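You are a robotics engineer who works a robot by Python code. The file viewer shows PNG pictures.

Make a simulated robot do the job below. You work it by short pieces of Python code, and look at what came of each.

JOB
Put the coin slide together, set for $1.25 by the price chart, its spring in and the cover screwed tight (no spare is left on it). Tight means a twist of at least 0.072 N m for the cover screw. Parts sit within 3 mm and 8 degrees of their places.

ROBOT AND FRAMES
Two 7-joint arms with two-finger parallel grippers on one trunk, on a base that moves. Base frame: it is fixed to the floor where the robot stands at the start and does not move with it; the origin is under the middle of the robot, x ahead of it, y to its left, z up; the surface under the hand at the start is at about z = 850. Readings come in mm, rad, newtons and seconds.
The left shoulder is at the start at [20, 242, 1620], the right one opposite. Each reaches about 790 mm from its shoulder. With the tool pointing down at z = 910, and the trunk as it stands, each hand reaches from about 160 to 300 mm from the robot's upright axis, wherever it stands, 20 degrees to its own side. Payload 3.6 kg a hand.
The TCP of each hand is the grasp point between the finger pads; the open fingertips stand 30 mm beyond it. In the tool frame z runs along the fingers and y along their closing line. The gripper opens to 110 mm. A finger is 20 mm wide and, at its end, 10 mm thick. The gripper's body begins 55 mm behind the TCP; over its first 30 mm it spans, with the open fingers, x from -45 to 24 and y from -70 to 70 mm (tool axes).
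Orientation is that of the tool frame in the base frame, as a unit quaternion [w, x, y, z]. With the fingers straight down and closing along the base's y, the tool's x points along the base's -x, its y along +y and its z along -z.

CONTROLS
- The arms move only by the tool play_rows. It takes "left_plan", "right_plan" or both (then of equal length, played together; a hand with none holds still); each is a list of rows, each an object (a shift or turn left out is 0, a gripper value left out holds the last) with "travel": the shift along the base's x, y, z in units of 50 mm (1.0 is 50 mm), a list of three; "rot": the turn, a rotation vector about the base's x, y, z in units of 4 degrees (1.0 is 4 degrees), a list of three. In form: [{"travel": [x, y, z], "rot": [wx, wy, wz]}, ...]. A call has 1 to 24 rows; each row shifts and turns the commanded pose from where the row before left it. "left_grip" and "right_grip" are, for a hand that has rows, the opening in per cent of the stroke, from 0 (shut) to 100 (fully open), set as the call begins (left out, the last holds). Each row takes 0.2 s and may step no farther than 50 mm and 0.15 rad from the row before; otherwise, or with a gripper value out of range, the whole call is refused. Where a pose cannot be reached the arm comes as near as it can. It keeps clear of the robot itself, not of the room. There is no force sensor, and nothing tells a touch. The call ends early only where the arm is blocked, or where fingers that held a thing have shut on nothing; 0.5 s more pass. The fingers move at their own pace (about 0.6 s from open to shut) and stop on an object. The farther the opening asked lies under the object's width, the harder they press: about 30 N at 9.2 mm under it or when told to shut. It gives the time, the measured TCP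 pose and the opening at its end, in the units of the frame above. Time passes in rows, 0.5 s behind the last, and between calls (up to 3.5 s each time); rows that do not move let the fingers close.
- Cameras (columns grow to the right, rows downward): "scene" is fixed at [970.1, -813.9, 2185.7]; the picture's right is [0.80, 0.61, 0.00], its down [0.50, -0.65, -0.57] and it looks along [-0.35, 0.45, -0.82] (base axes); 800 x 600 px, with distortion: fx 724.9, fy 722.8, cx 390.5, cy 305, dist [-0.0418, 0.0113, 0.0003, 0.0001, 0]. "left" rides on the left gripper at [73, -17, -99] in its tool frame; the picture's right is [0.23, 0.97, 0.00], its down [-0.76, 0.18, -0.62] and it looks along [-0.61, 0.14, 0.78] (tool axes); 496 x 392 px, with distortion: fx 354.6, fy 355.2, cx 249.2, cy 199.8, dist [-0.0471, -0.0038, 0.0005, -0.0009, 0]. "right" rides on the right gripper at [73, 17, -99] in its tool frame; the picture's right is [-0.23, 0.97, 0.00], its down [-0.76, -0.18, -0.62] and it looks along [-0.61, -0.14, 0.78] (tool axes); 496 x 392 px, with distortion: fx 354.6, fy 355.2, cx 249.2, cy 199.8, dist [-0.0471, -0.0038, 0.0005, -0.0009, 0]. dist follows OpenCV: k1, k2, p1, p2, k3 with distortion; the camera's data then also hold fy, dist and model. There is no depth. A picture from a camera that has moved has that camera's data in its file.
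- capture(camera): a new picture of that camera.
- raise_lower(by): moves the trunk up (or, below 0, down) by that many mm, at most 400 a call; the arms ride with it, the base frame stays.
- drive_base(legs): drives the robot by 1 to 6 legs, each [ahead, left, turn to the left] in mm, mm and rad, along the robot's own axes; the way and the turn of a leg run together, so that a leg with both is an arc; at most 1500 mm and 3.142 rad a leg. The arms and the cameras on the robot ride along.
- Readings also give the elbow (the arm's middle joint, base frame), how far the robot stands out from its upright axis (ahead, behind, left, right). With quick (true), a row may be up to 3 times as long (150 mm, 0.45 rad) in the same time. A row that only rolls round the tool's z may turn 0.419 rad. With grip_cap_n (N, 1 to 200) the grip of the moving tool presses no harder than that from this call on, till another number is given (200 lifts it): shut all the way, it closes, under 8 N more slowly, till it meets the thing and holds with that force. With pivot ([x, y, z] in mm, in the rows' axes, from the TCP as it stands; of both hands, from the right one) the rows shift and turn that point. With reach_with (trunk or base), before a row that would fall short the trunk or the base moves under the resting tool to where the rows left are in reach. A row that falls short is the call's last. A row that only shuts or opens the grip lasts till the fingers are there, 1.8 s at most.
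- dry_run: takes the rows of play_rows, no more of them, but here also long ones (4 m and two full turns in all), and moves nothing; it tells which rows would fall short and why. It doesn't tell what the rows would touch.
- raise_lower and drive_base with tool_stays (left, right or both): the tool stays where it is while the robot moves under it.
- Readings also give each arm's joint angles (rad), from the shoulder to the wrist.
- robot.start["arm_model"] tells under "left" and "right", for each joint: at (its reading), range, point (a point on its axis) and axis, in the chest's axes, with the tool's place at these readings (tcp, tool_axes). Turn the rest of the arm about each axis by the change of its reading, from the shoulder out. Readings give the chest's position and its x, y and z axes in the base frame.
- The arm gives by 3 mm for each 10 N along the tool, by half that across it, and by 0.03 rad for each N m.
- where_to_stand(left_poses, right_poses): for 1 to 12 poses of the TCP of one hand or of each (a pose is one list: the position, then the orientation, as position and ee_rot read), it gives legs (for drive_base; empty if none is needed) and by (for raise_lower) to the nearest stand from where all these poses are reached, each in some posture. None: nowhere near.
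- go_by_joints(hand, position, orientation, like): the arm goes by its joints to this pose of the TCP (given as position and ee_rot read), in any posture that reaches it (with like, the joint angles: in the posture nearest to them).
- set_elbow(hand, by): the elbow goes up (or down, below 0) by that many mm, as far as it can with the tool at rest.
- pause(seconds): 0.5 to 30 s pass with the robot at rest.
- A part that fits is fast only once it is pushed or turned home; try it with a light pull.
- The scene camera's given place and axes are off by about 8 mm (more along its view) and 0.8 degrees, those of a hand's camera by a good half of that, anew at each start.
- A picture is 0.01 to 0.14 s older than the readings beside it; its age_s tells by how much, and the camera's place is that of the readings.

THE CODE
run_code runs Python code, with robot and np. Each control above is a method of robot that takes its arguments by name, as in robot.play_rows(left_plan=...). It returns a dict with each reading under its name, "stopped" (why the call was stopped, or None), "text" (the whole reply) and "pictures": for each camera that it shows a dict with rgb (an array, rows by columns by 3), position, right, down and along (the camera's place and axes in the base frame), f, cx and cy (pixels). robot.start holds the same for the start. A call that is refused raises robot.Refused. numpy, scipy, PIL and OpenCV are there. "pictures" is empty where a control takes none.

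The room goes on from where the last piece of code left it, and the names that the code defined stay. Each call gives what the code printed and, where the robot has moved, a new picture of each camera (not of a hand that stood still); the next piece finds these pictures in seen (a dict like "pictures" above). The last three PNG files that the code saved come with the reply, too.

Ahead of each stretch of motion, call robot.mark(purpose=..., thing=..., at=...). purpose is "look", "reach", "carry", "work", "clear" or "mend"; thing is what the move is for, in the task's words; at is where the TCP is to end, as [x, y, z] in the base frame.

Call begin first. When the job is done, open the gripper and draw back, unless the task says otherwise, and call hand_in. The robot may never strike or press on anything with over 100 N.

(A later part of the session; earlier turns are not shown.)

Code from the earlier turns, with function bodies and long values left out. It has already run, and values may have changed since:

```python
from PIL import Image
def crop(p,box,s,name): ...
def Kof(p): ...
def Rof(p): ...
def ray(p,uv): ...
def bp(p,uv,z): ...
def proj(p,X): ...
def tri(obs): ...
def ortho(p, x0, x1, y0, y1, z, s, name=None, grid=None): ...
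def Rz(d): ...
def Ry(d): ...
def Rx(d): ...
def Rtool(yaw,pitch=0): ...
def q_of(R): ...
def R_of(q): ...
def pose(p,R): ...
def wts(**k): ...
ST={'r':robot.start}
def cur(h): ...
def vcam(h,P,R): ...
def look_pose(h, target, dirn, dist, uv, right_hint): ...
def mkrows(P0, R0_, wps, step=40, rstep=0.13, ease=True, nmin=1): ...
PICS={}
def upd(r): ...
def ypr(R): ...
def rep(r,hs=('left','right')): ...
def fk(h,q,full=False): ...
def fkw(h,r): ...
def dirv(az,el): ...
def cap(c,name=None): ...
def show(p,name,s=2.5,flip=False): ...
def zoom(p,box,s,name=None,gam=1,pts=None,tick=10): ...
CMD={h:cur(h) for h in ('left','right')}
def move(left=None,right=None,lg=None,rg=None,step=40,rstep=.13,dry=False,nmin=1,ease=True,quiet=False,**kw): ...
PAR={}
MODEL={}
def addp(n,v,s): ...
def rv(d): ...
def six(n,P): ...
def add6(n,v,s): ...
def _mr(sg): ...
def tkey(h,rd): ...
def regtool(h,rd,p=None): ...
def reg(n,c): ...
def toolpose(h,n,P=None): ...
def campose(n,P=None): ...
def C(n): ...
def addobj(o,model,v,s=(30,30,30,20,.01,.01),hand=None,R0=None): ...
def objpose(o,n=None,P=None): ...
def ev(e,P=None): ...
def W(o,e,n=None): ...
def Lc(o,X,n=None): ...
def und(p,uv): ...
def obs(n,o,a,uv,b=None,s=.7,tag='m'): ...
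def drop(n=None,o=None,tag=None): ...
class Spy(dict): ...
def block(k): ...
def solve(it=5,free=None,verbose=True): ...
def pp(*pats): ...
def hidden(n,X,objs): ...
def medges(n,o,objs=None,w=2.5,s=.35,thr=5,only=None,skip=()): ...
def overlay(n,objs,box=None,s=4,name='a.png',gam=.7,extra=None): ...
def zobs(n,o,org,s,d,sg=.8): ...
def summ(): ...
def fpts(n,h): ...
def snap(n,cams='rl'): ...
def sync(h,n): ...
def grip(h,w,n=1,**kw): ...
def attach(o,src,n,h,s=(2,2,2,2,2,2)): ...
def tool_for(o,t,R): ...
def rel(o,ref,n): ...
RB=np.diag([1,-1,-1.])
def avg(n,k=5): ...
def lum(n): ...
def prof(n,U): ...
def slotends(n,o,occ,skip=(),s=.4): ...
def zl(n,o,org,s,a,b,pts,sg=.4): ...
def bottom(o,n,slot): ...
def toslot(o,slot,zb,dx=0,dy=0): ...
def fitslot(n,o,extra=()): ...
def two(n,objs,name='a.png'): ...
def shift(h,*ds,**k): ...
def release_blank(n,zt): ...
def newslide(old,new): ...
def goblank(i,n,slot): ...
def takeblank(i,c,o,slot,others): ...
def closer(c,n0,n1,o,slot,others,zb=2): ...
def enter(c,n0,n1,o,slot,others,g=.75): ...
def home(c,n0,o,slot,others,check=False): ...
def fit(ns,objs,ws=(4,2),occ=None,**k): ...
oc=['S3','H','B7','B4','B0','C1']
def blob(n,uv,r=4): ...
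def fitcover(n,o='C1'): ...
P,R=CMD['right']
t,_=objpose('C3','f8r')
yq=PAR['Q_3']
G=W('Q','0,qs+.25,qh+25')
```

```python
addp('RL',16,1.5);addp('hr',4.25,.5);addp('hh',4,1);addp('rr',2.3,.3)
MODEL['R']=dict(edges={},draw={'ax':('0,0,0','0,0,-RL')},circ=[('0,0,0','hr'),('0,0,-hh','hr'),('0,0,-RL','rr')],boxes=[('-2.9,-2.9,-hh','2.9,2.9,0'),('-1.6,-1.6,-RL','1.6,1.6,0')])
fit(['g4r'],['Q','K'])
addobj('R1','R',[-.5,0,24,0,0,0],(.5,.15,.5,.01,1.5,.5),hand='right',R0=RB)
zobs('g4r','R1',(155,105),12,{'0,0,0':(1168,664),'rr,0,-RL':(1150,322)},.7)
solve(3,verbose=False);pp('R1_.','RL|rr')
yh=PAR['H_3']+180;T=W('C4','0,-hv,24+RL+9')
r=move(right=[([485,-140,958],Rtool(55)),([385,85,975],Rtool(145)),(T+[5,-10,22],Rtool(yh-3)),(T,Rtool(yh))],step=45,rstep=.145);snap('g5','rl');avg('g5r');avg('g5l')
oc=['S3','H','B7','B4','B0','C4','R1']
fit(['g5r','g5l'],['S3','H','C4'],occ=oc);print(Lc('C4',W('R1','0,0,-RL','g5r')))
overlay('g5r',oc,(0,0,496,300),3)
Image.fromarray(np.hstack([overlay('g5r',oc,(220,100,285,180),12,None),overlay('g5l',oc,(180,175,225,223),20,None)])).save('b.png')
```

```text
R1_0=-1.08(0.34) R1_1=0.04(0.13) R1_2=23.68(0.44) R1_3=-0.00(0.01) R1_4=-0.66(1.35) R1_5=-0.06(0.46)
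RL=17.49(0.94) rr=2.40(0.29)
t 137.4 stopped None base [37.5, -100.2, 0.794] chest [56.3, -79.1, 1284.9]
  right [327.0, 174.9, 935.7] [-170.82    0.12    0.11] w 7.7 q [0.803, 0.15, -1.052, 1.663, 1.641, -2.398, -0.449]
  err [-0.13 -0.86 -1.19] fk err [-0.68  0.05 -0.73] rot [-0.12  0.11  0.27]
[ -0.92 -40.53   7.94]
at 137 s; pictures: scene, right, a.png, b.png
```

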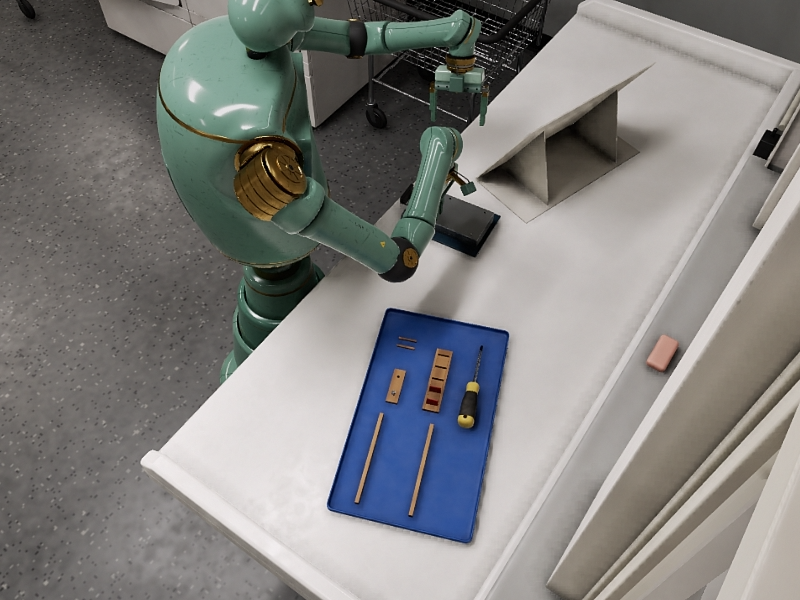

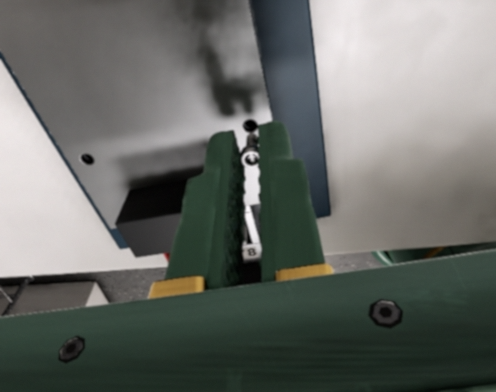

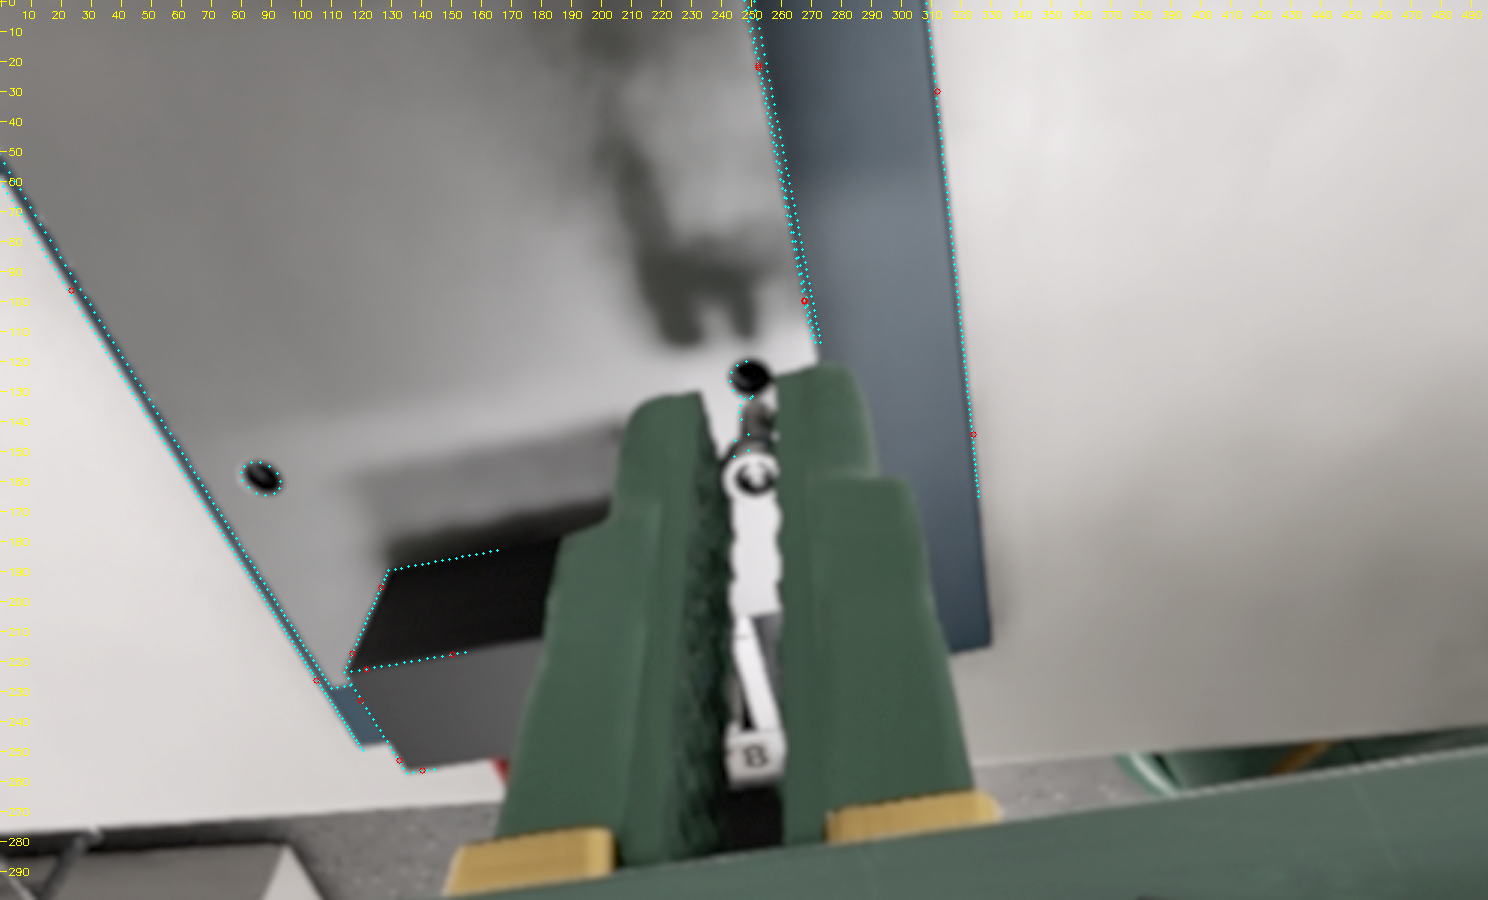

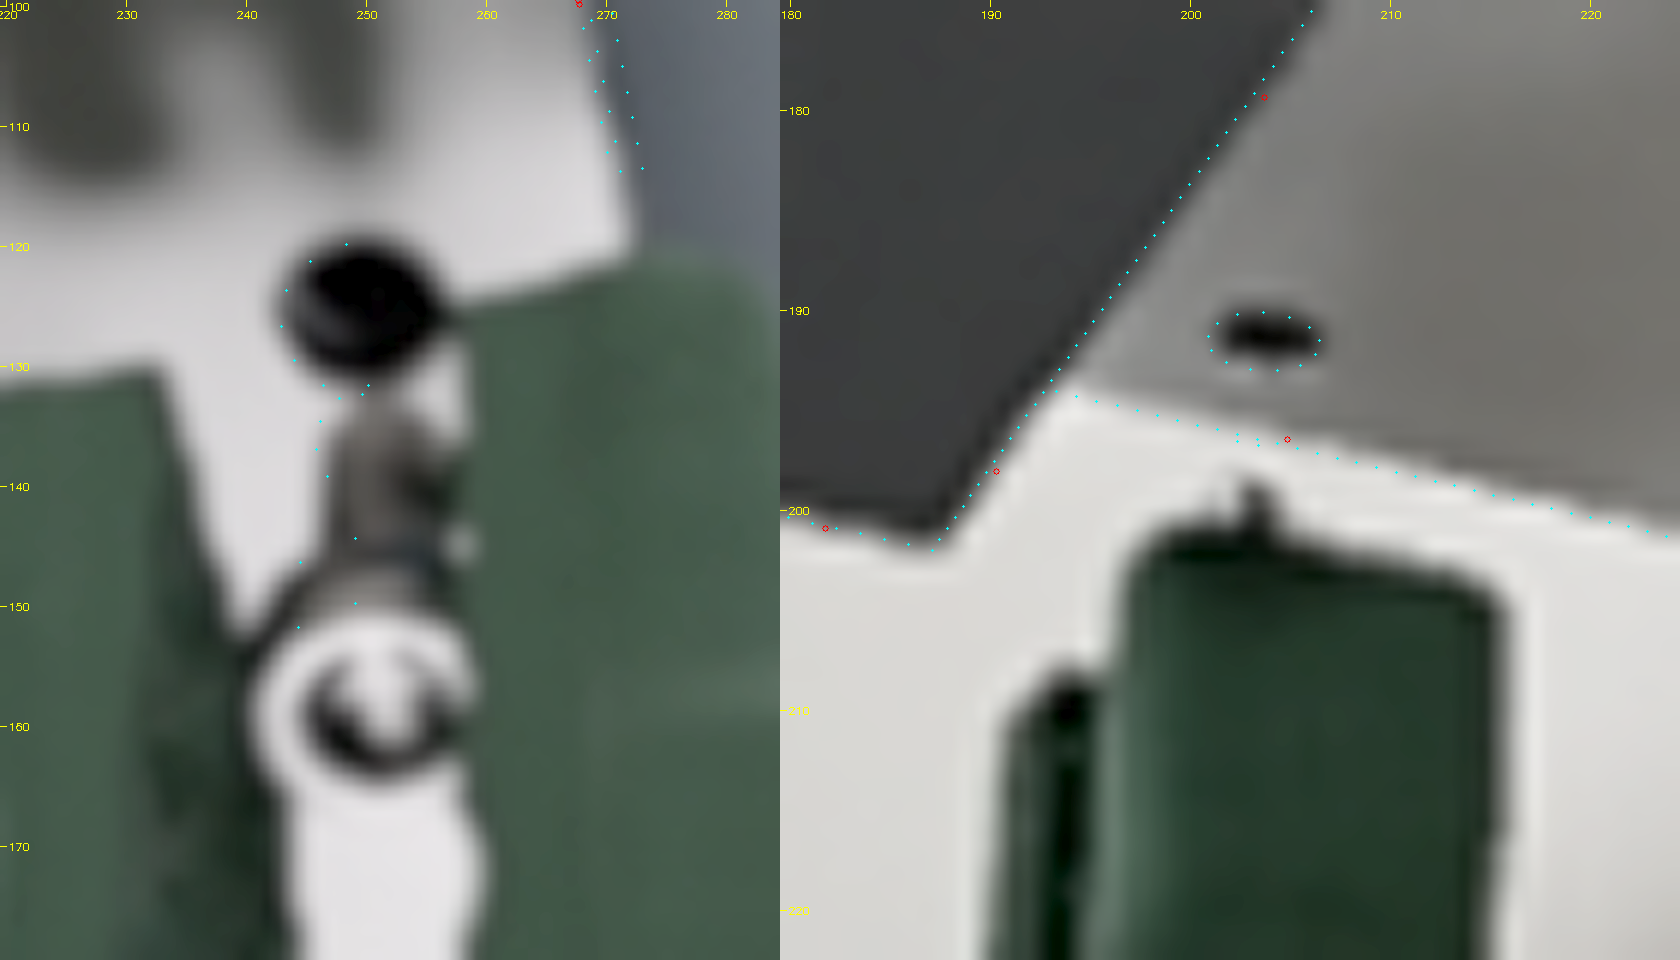

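```python
zobs('g5r','C4',(220,100),12,{'0,-hv,0':(362,306)},.4);zobs('g5r','C4',(0,0),3,{'0,hv,0':(262,478)},.6)
zobs('f9r','C4',(0,0),3,{'0,hv,0':(463,176),'0,-hv,0':(973,58)},.5)
zobs('g5l','R1',(180-39,175),20,{'0,rr,-RL':(1241,472)},.5)
solve(3,verbose=False);pp('R1_.','RL|rr');rel('C4','H','g5r')
def hole(s): return (W('H',f'0,{s}*hv,ct')*.6+W('C4',f'0,{s}*hv,0')*.4)*[1,1,0]+[0,0,W('C4',f'0,{s}*hv,0')[2]]
def tipvs(o,n,s):
    d=(W(o,'0,0,-RL',n)-hole(s))@objpose('H')[1];print('tip vs hole',d,'axis',objpose(o,n)[1][:,2]*57.3);return d
d=tipvs('R1','g5r',-1);sync('right','g5r');RH=objpose('H')[1]
shift('right',RH@[-.7*d[0],-.7*d[1],-2.5],RH@[-.7*d[0],-.7*d[1],2-d[2]],step=2.5,ease=False);snap('g6','rl');avg('g6r',3);avg('g6l',3)
def fitc(n):
    fit([n+'r',n+'l'],['S3','H','C4'],occ=oc);medges(n+'r','H',oc,w=2,only='m.|pf|pl.');solve(3,verbose=False)
fitc('g6');d=tipvs('R1','g6r',-1)
def two2(n,s):
    u=proj(C(n+'l'),hole(s)).astype(int)
    Image.fromarray(np.hstack([overlay(n+'r',oc,(220,100,285,180),12,None,extra=hole(s)),overlay(n+'l',oc,(u[0]-22,u[1]-18,u[0]+23,u[1]+30),20,None,extra=hole(s))])).save('b.png')
two2('g6',-1)
```

```text
R1_0=-0.97(0.30) R1_1=0.07(0.12) R1_2=23.52(0.42) R1_3=-0.00(0.01) R1_4=-0.98(1.19) R1_5=-0.17(0.46)
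RL=16.62(0.67) rr=2.45(0.28)
C4 in H [0.4  0.34 4.44] ypr [ 0.01  0.22 -0.02]
tip vs hole [-0.65 -0.34  9.01] axis [-0.76  0.14 57.29]
sync right [ 0.08 -0.36 -1.38] [-0.12  0.23  0.22]
t 138.4 stopped None base [37.5, -100.2, 0.794] chest [56.3, -79.2, 1284.9]
  right [328.2, 175.4, 929.9] [-171.17    0.25    0.21] w 7.7 q [0.789, 0.148, -1.051, 1.651, 1.609, -2.377, -0.473]
  err [ 0.56 -0.31  1.4 ] fk err [-1.07 -0.3   0.67] rot [-0.12 -0.02 -0.29]
tip vs hole [-0.49 -0.8   2.34] axis [-0.75  0.24 57.29]
at 138 s; pictures: scene, right, b.png
```

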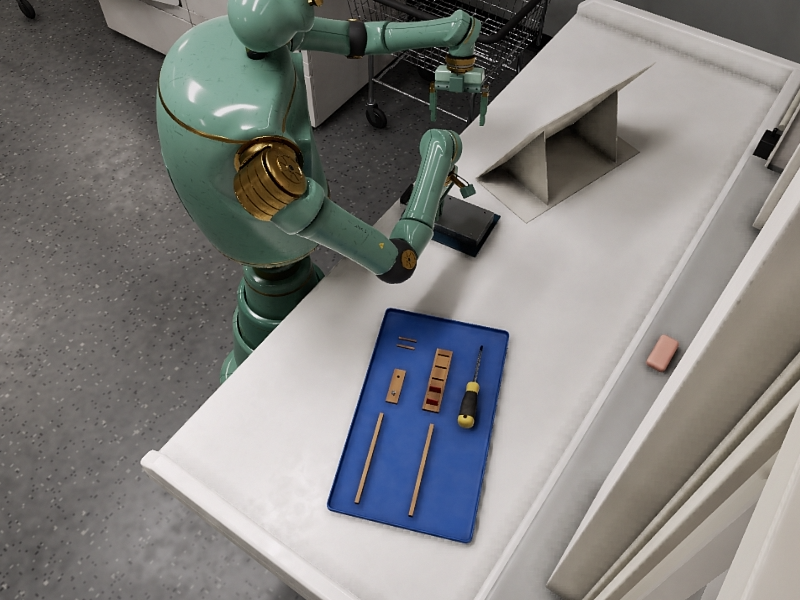

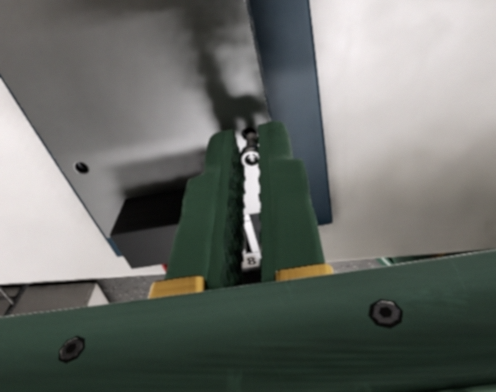

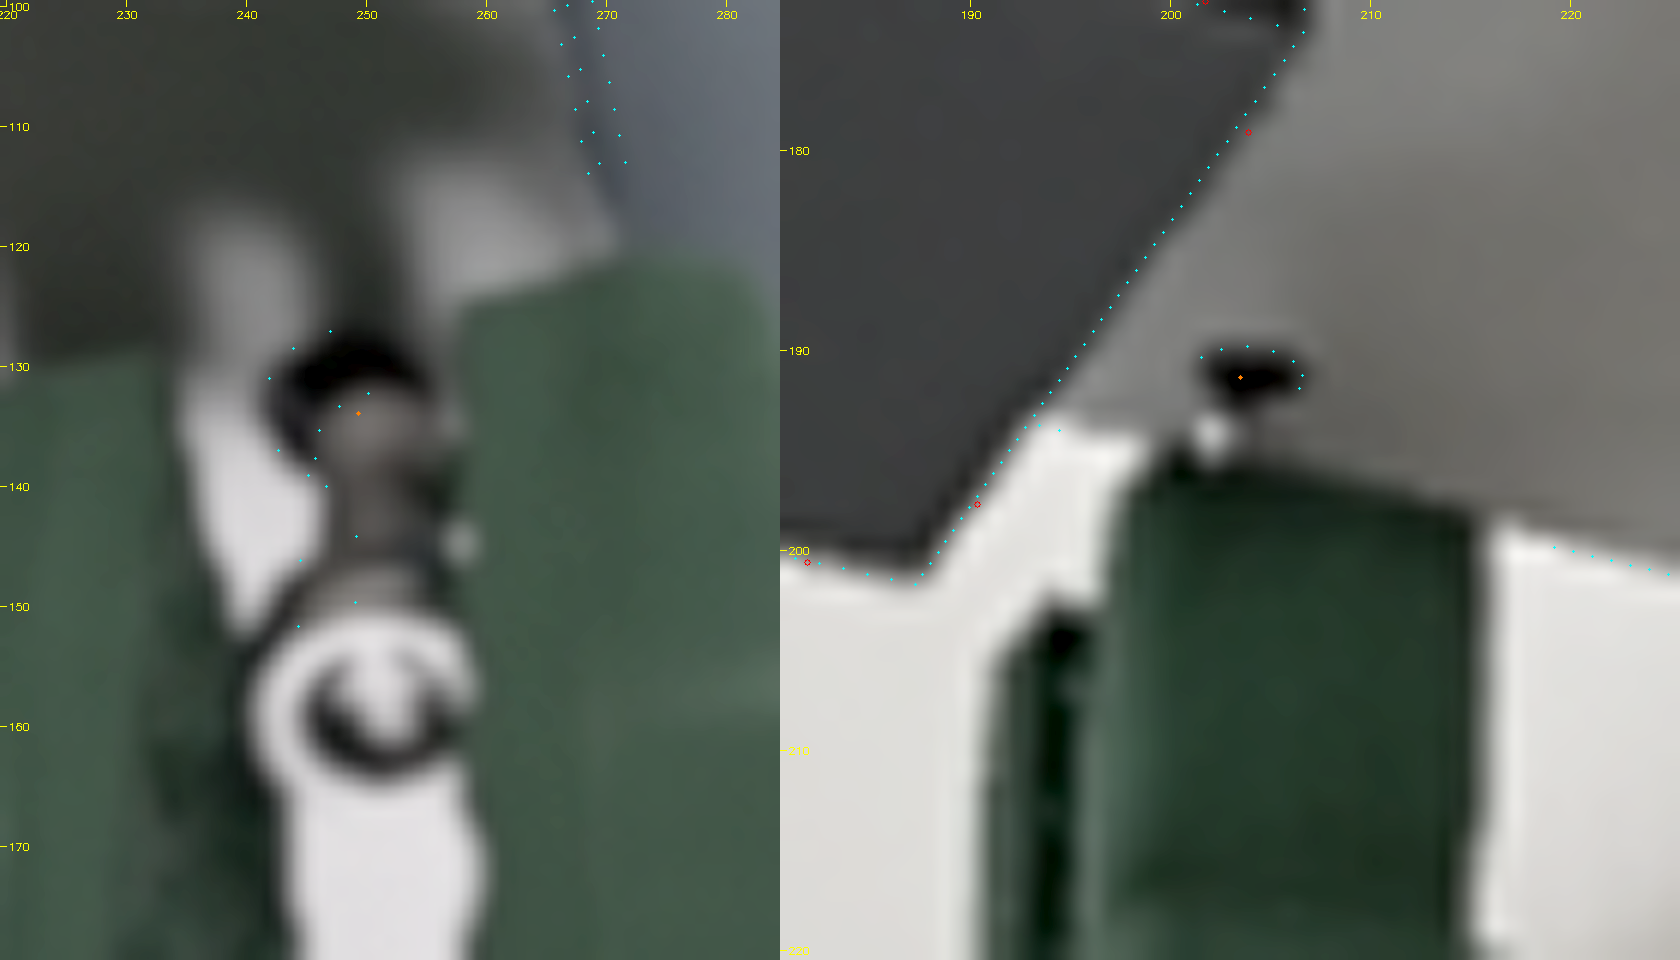

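```python
sync('right','g6r')
P,R=CMD['right'];dd=RH@[.45,.65,0];dz=-7.5
upd(robot.play_rows(right_plan=[{'travel':(dd/50).tolist()}]+[{'travel':[0,0,dz/5/50]}]*5));CMD['right']=(P+dd+[0,0,dz],R)
snap('g7','rl');avg('g7r',3);avg('g7l',3);fitc('g7');d=tipvs('R1','g7r',-1);two2('g7',-1);rep(ST['r'],['right'])
```

```text
sync right [-0.16 -0.64  0.42] [-0.1  -0.02 -0.19]
tip vs hole [-0.3   0.63 -4.35] axis [-0.78  0.16 57.29]
t 139.8 stopped None base [37.5, -100.2, 0.794] chest [56.2, -79.2, 1284.9]
  right [328.1, 177.1, 921.5] [-171.17    0.25    0.21] w 7.7 q [0.775, 0.143, -1.047, 1.634, 1.573, -2.351, -0.506]
at 140 s; pictures: scene, right, b.png
```

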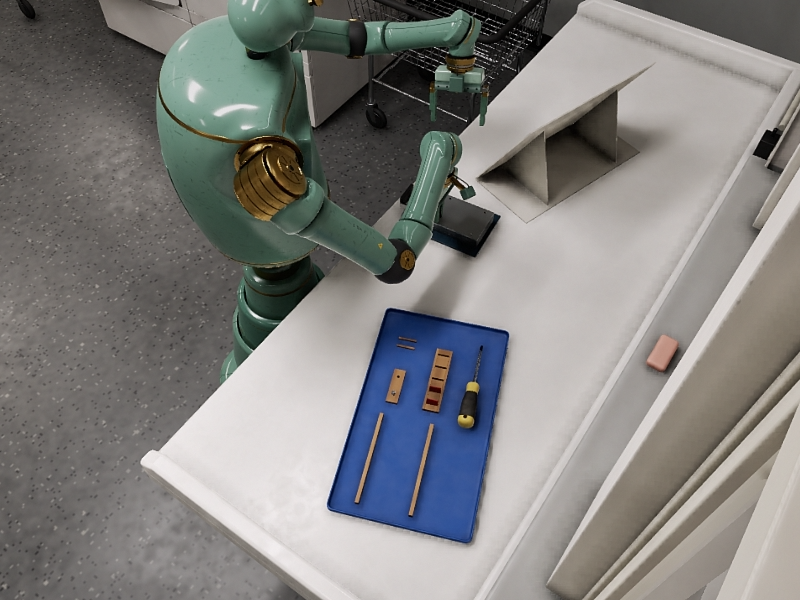

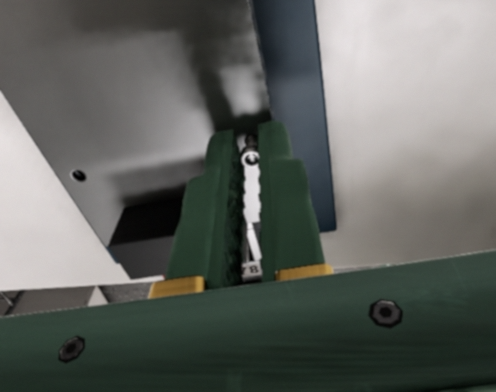

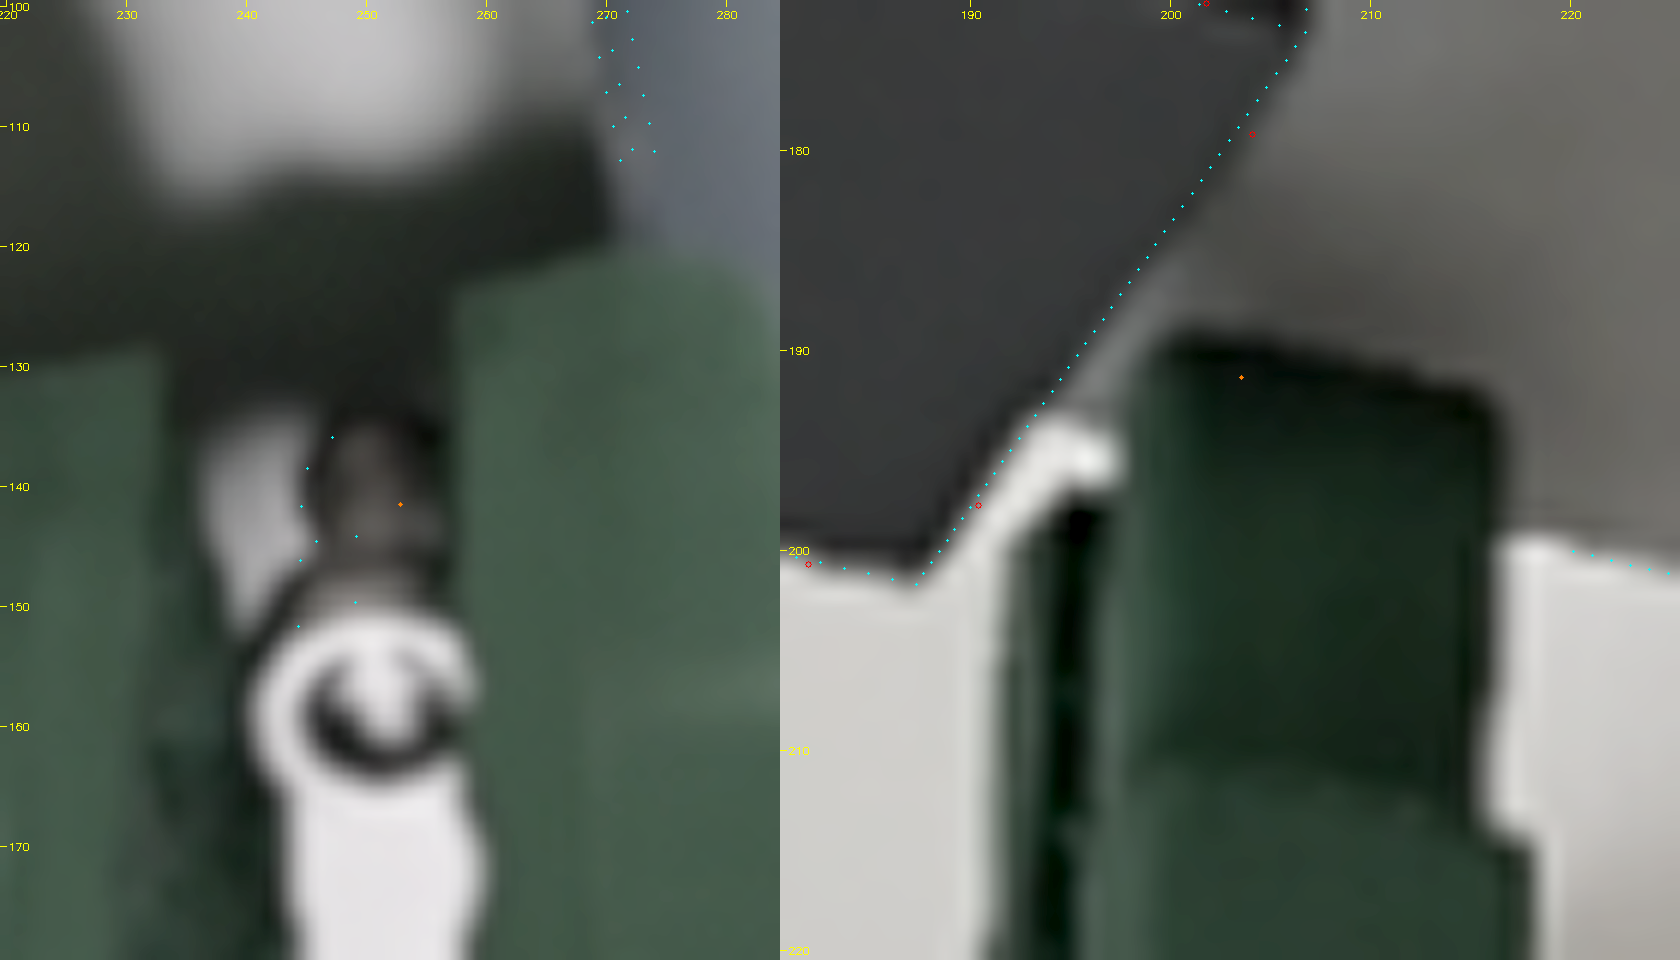

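```python
def feed(h,dd,dz,n=3):
    P,R=CMD[h];dd=np.array(dd,float)
    r=upd(robot.play_rows(**{h+'_plan':[{'travel':(dd/50).tolist()}]+[{'travel':[0,0,dz/n/50]}]*n}));CMD[h]=(P+dd+[0,0,dz],R);rep(r,[h])
sync('right','g7r');feed('right',RH@[.15,-.45,0],-2.8)
snap('g8','rl');avg('g8r',3);fitc('g8');d=tipvs('R1','g8r',-1);two2('g8',-1)
```

```text
sync right [-0.39  0.7   0.81] [ 0.08 -0.05  0.03]
t 140.9 stopped None base [37.5, -100.2, 0.794] chest [56.3, -79.1, 1284.9]
  right [327.4, 174.9, 918.3] [-171.17    0.25    0.21] w 7.7 q [0.77, 0.145, -1.045, 1.63, 1.559, -2.34, -0.518]
tip vs hole [ 0.34 -0.13 -7.95] axis [-0.74  0.14 57.3 ]
at 141 s; pictures: scene, right, b.png
```

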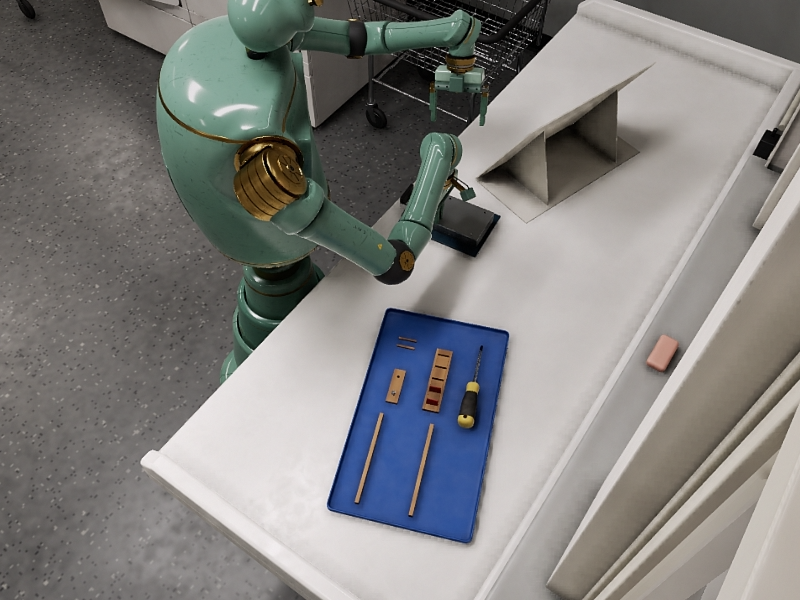

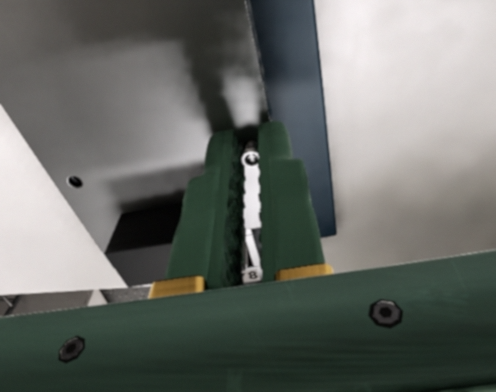

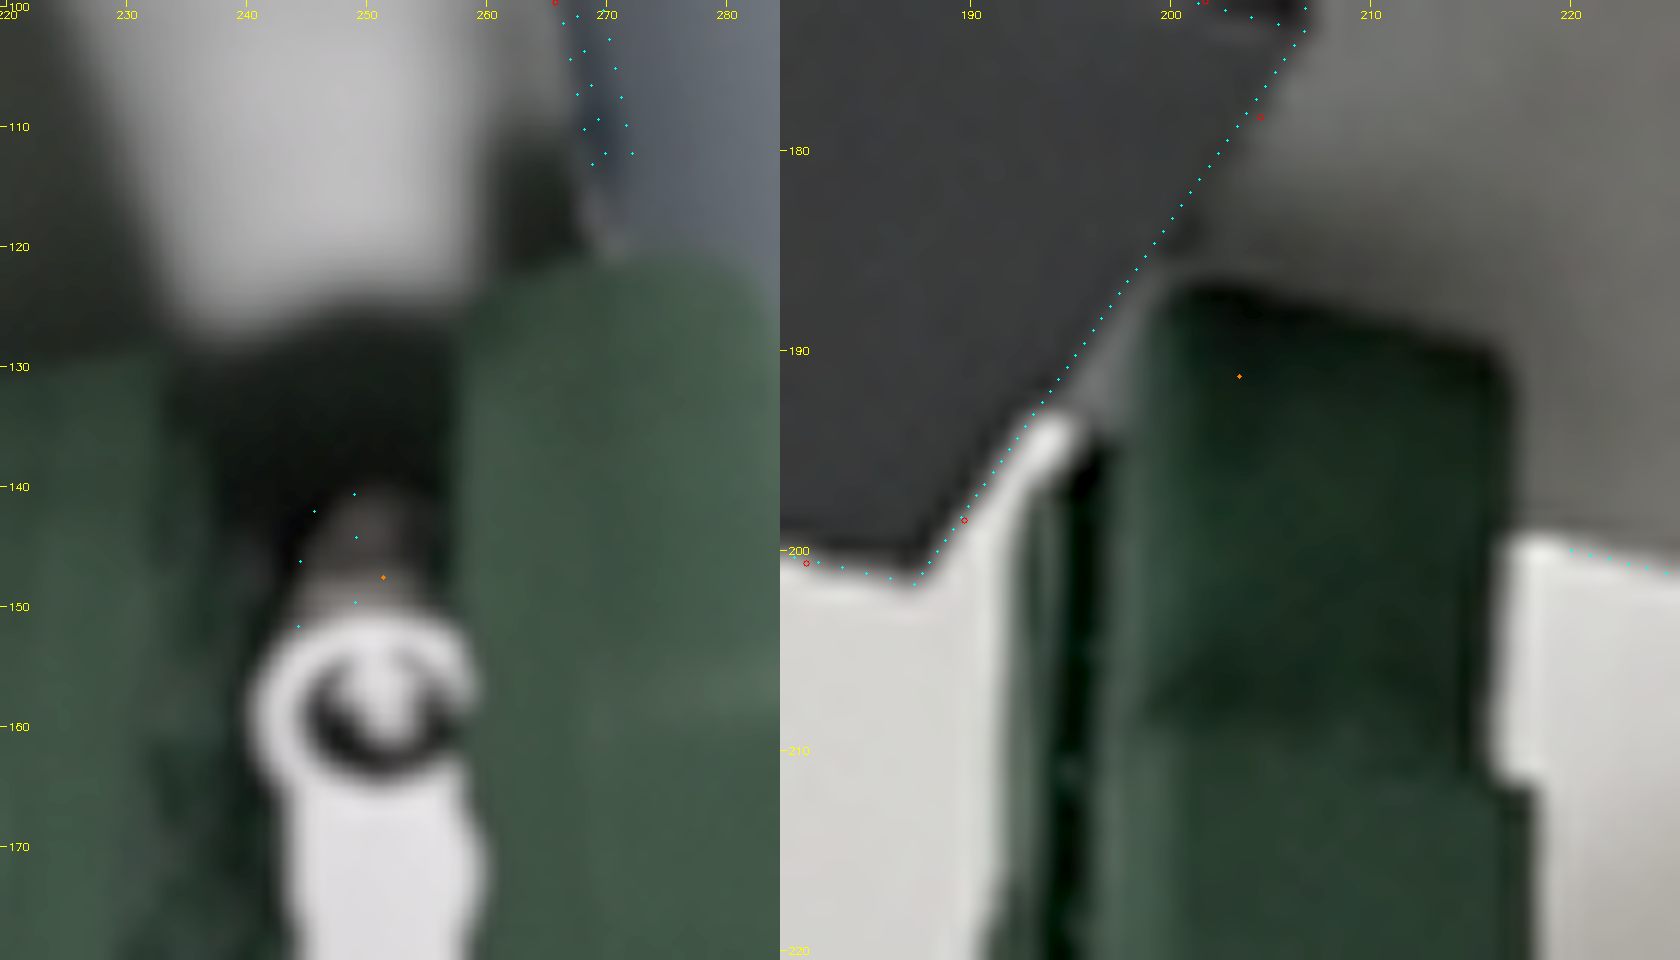

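```python
sync('right','g8r');shift('right',RH@[-.2,0,-1.3],ease=False)
snap('g8b','r');fit(['g8br'],['C4'],occ=oc);tipvs('R1','g8br',-1)
P,R=CMD['right'];robot.mark(purpose='clear',thing='cover screw',at=(P+[0,0,40]).tolist())
grip('right',18);snap('g8c','r');avg('g8cr',3)
shift('right',[0,0,40],step=20);snap('g9','rl');avg('g9r');avg('g9l')
addobj('RA','R',list(W('H','0,-hv,ct+7'))+[PAR['H_3'],0,0],(.4,.4,3,.01,.01,.01));oc[-1]='RA'
fitc('g9');fit(['g8cr'],['C4'],occ=oc)
Image.fromarray(np.hstack([zoom(PICS['g8cr'],(230,130,275,180),14,None,.6),overlay('g9r',oc,(228,88,273,138),14,None,.6)])).save('a.png')
Image.fromarray(np.hstack([zoom(PICS['g9l'],(188,180,218,210),22,None,.7),overlay('g9l',oc,(188,180,218,210),22,None,.7)])).save('b.png')
```

```text
sync right [ 0.55 -0.26 -0.79] [ 0.03  0.02 -0.05]
t 141.6 stopped None base [37.5, -100.1, 0.794] chest [56.5, -79.0, 1284.9]
  right [328.2, 176.0, 917.9] [-171.17    0.13    0.22] w 7.7 q [0.764, 0.143, -1.047, 1.628, 1.548, -2.335, -0.524]
  err [0.19 0.22 0.56] fk err [-1.08 -0.02 -0.49] rot [-0.12 -0.09 -0.08]
tip vs hole [ 0.25  0.11 -9.58] axis [-0.79  0.17 57.29]
grip right 18.1 None [326.8, 175.6, 918.9] t 142.4
t 143.5 stopped None base [37.5, -100.2, 0.794] chest [55.6, -78.9, 1284.7]
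  right [326.6, 175.7, 957.4] [-171.17    0.13    0.22] w 18.1 q [0.86, 0.162, -1.068, 1.702, 1.751, -2.457, -0.351]
  err [-1.41 -0.08  0.06] fk err [-2.15  0.09  1.34] rot [-0.12 -0.09 -0.08]
at 143 s; pictures: scene, right, a.png, b.png
```

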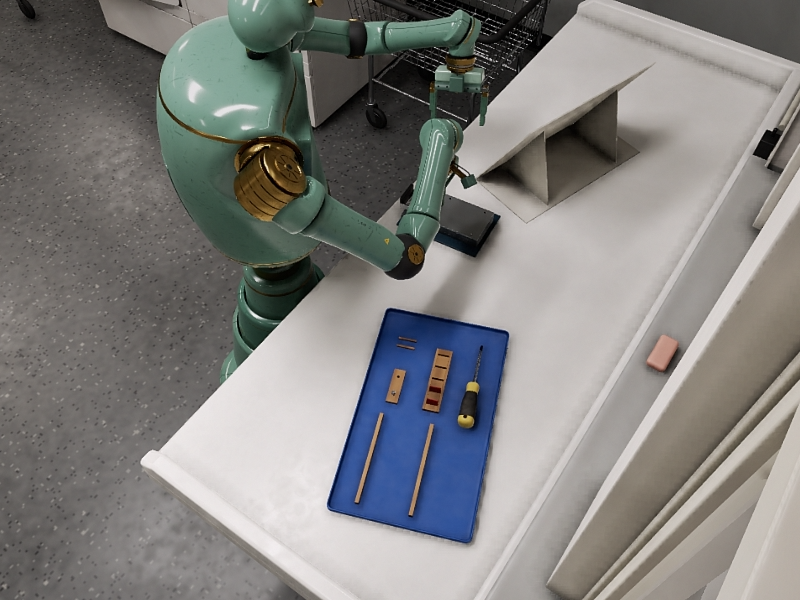

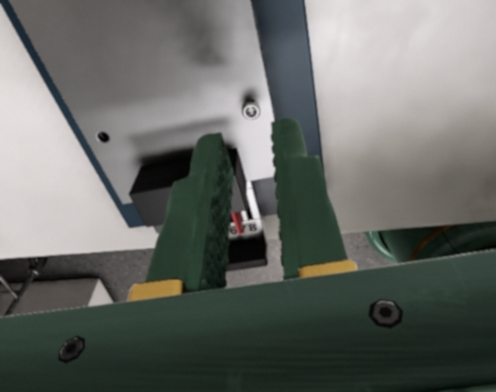

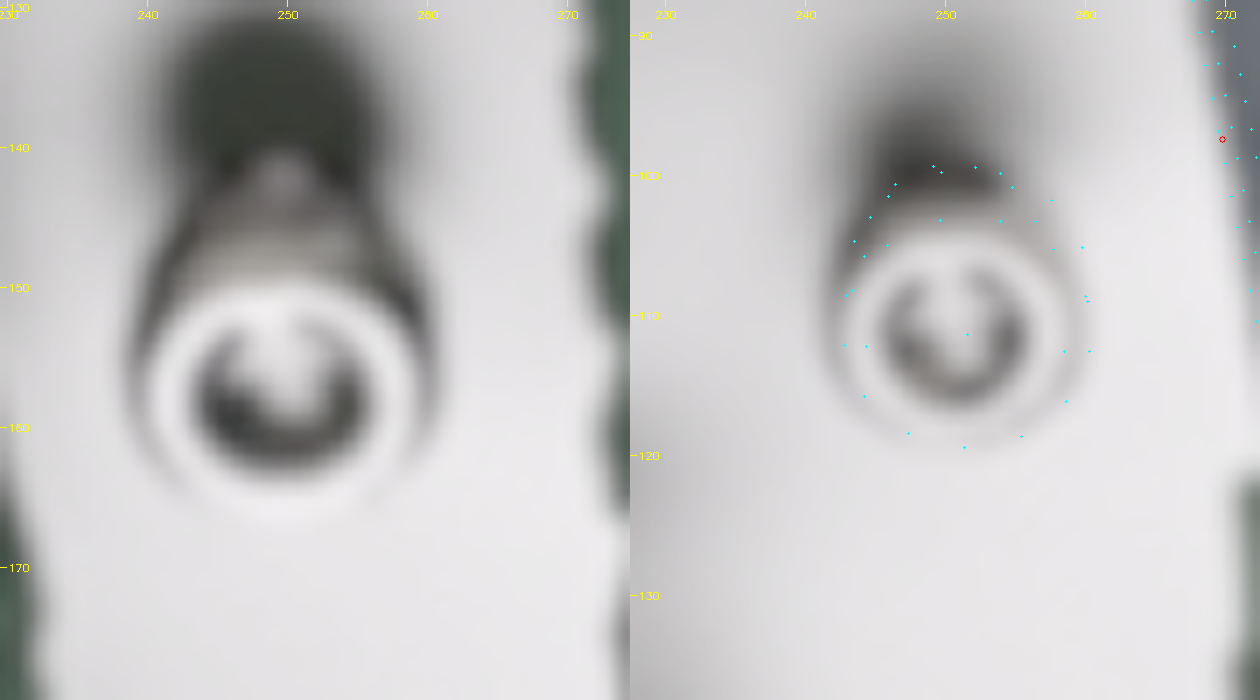

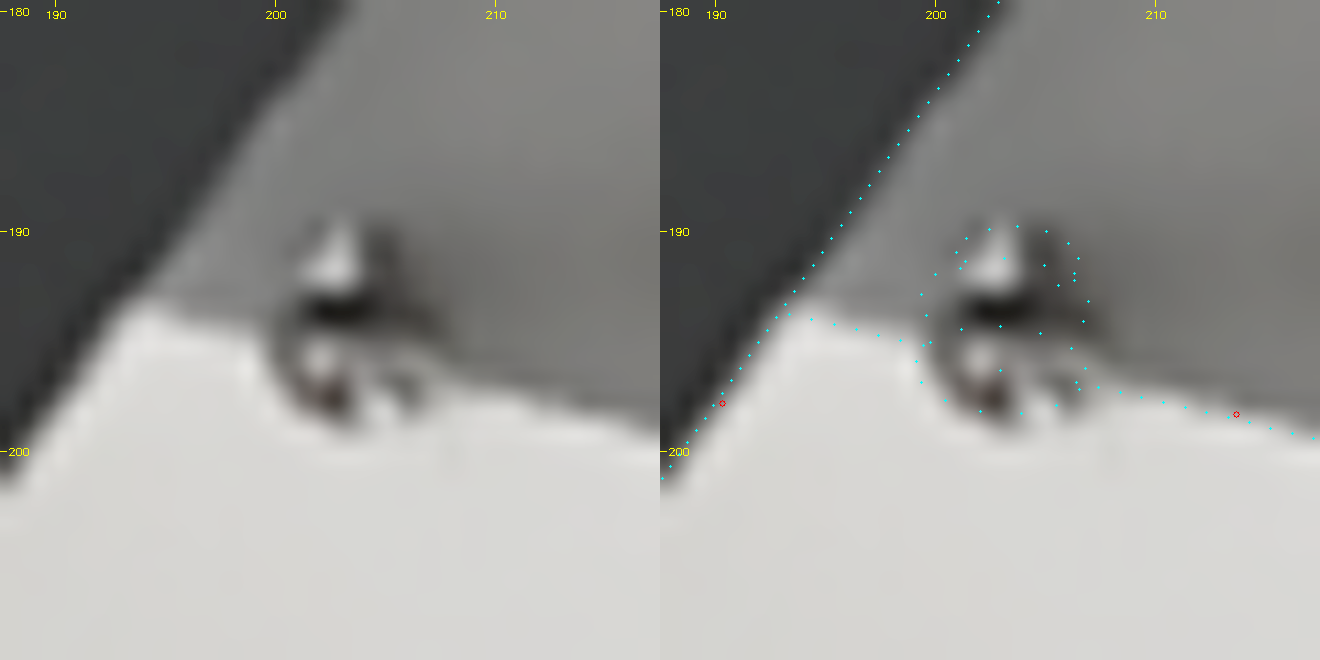

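```python
zobs('g8cr','RA',(230,130),14,{'0,0,0':(283,398)},.6);zobs('g9r','RA',(228-45,88),14,{'0,0,0':(955,335)},.6);zobs('g9l','RA',(188,180),22,{'0,0,0':(358,380)},.6)
solve(3,verbose=False);rel('RA','H','g9r')
G=W('Q','0,-qs,qh+24.5');yq=PAR['Q_3']
robot.mark(purpose='reach',thing='second cover screw',at=G.tolist())
r=move(right=[([410,60,972],Rtool(140)),([505,-190,955],Rtool(52)),(G+[0,0,22],Rtool(yq))],rg=24,step=45,rstep=.145);snap('i1','r');avg('i1r',3)
fit(['i1r'],['Q','K']);print(Lc('Q',toolpose('right','i1r')[0]));overlay('i1r',['Q','K'],(170,40,390,180),7);
sync('right','i1r');G=W('Q','0,-qs,qh+24.5')
r=move(right=[(G,Rtool(yq))],step=10);snap('i2','r');avg('i2r',3)
fit(['i2r'],['Q','K']);print(Lc('Q',toolpose('right','i2r')[0]));overlay('i2r',['Q','K'],(170,60,390,200),7);
```

```text
RA in H [  0.28 -39.71  11.55] ypr [ 0.01  0.16 -0.09]
t 148.1 stopped None base [37.5, -100.2, 0.794] chest [55.6, -79.3, 1285.1]
  right [530.5, -254.8, 916.4] [24.01 -0.    0.  ] w 24.0 q [0.176, 1.754, -0.944, 2.15, 1.447, -0.908, 1.25]
  err [ 1.09 -2.06  0.53] fk err [-1.05 -0.77  0.81] rot [ 0.    0.   -0.01]
[ -0.04 -22.95  56.63]
sync right [ 0.31 -0.77 -0.03] [-0.05 -0.02 -0.  ]
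t 149.3 stopped None base [37.5, -100.2, 0.794] chest [55.6, -79.3, 1285.1]
  right [529.0, -252.6, 895.0] [24.13 -0.02 -0.11] w 24.0 q [0.161, 1.684, -0.953, 2.105, 1.391, -0.915, 1.265]
  err [-0.43  0.14  1.15] fk err [-2.26  0.66  0.65] rot [-0.11 -0.02  0.11]
[ -0.54 -21.22  34.67]
at 149 s; pictures: scene, right, a.png
```

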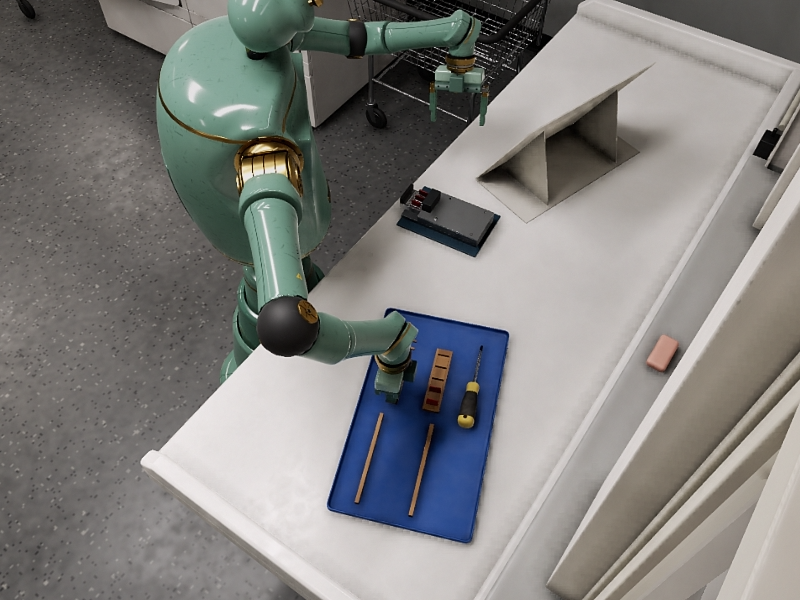

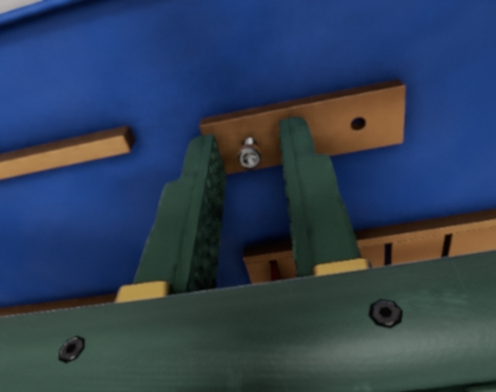

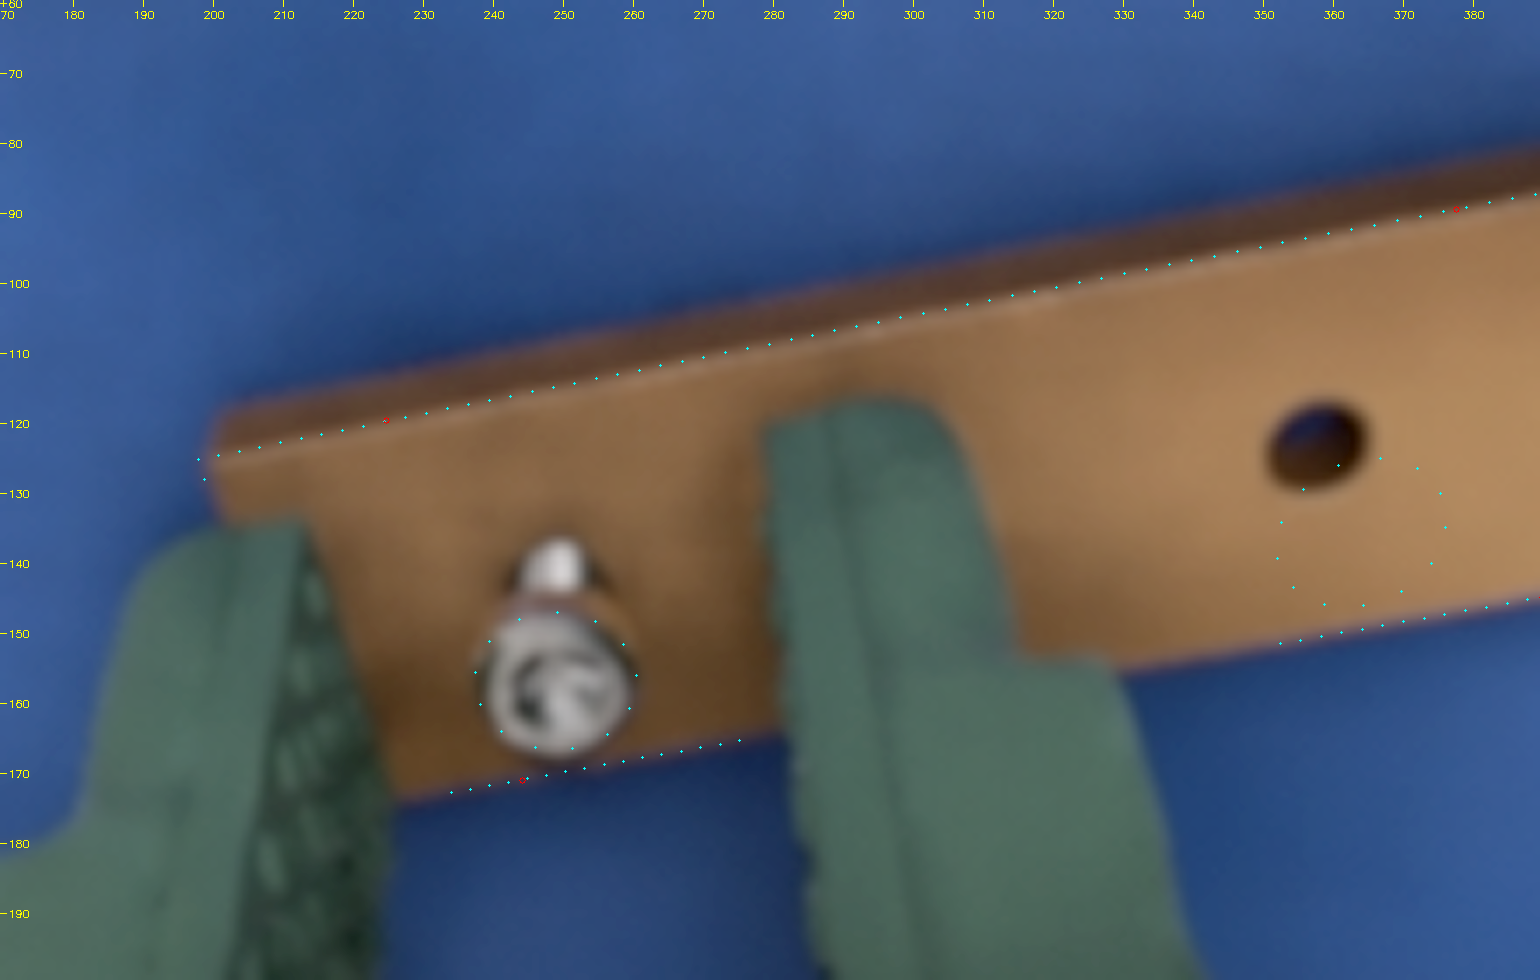

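```python
sync('right','i2r');shift('right',objpose('Q')[1]@[0,-.5,0],rg=0,nmin=4,ease=False)
robot.mark(purpose='carry',thing='second cover screw',at=W('C4','0,hv,31').tolist())
r=shift('right',[0,0,26],step=10);snap('i4','r');avg('i4r',3)
assert 6.5<r['right_gripper_width']<9.5
Image.fromarray(np.hstack([zoom(PICS[n],(220,105,285,185),12,None,.7) for n in('g4r','i4r')])).save('a.png')
addobj('R2','R',six('R1',PAR),(.4,.15,.4,.01,1.2,.5),hand='right',R0=RB)
T=tool_for('R2',hole(1)+[0,0,PAR['RL']+7],Rtool(yh)@objpose('R2')[1])[0]
r=move(right=[([495,-165,958],Rtool(55)),([385,130,978],Rtool(150)),(T+[8,-12,26],Rtool(yh-3)),(T,Rtool(yh))],step=45,rstep=.145);snap('i5','rl');avg('i5r');avg('i5l')
oc=['S3','H','B7','B4','B0','C4','RA','R2']
fitc('i5');d=tipvs('R2','i5r',1);two2('i5',1)
```

```text
sync right [-0.85  0.61  0.05] [-0.07 -0.05  0.12]
t 150.4 stopped None base [37.5, -100.2, 0.794] chest [55.6, -79.3, 1285.1]
  right [528.5, -251.1, 895.5] [24.13 -0.02 -0.11] w 7.9 q [0.161, 1.686, -0.951, 2.105, 1.395, -0.916, 1.265]
  err [-0.28  1.49  1.6 ] fk err [-1.03  0.4   1.38] rot [-0.04  0.03 -0.01]
t 151.5 stopped None base [37.5, -100.2, 0.794] chest [55.6, -79.3, 1285.1]
  right [529.0, -252.9, 921.8] [24.13 -0.02 -0.11] w 7.9 q [0.175, 1.765, -0.935, 2.162, 1.456, -0.913, 1.251]
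  err [ 0.22 -0.31  1.9 ] fk err [-1.06  0.36  1.26] rot [-0.04  0.03 -0.01]
t 156.5 stopped None base [37.5, -100.2, 0.794] chest [55.9, -79.8, 1284.6]
  right [317.7, 254.8, 934.1] [-171.51   -0.      0.  ] w 7.9 q [0.916, -0.082, -1.047, 1.26, 1.466, -2.21, -0.67]
  err [ 2.12 -0.05  0.49] fk err [ 0.35 -0.91 -0.28] rot [ 0.    0.   -0.41]
tip vs hole [ 1.77 -0.71  7.47] axis [-0.83 -0.02 57.29]
at 157 s; pictures: scene, right, a.png, b.png
```

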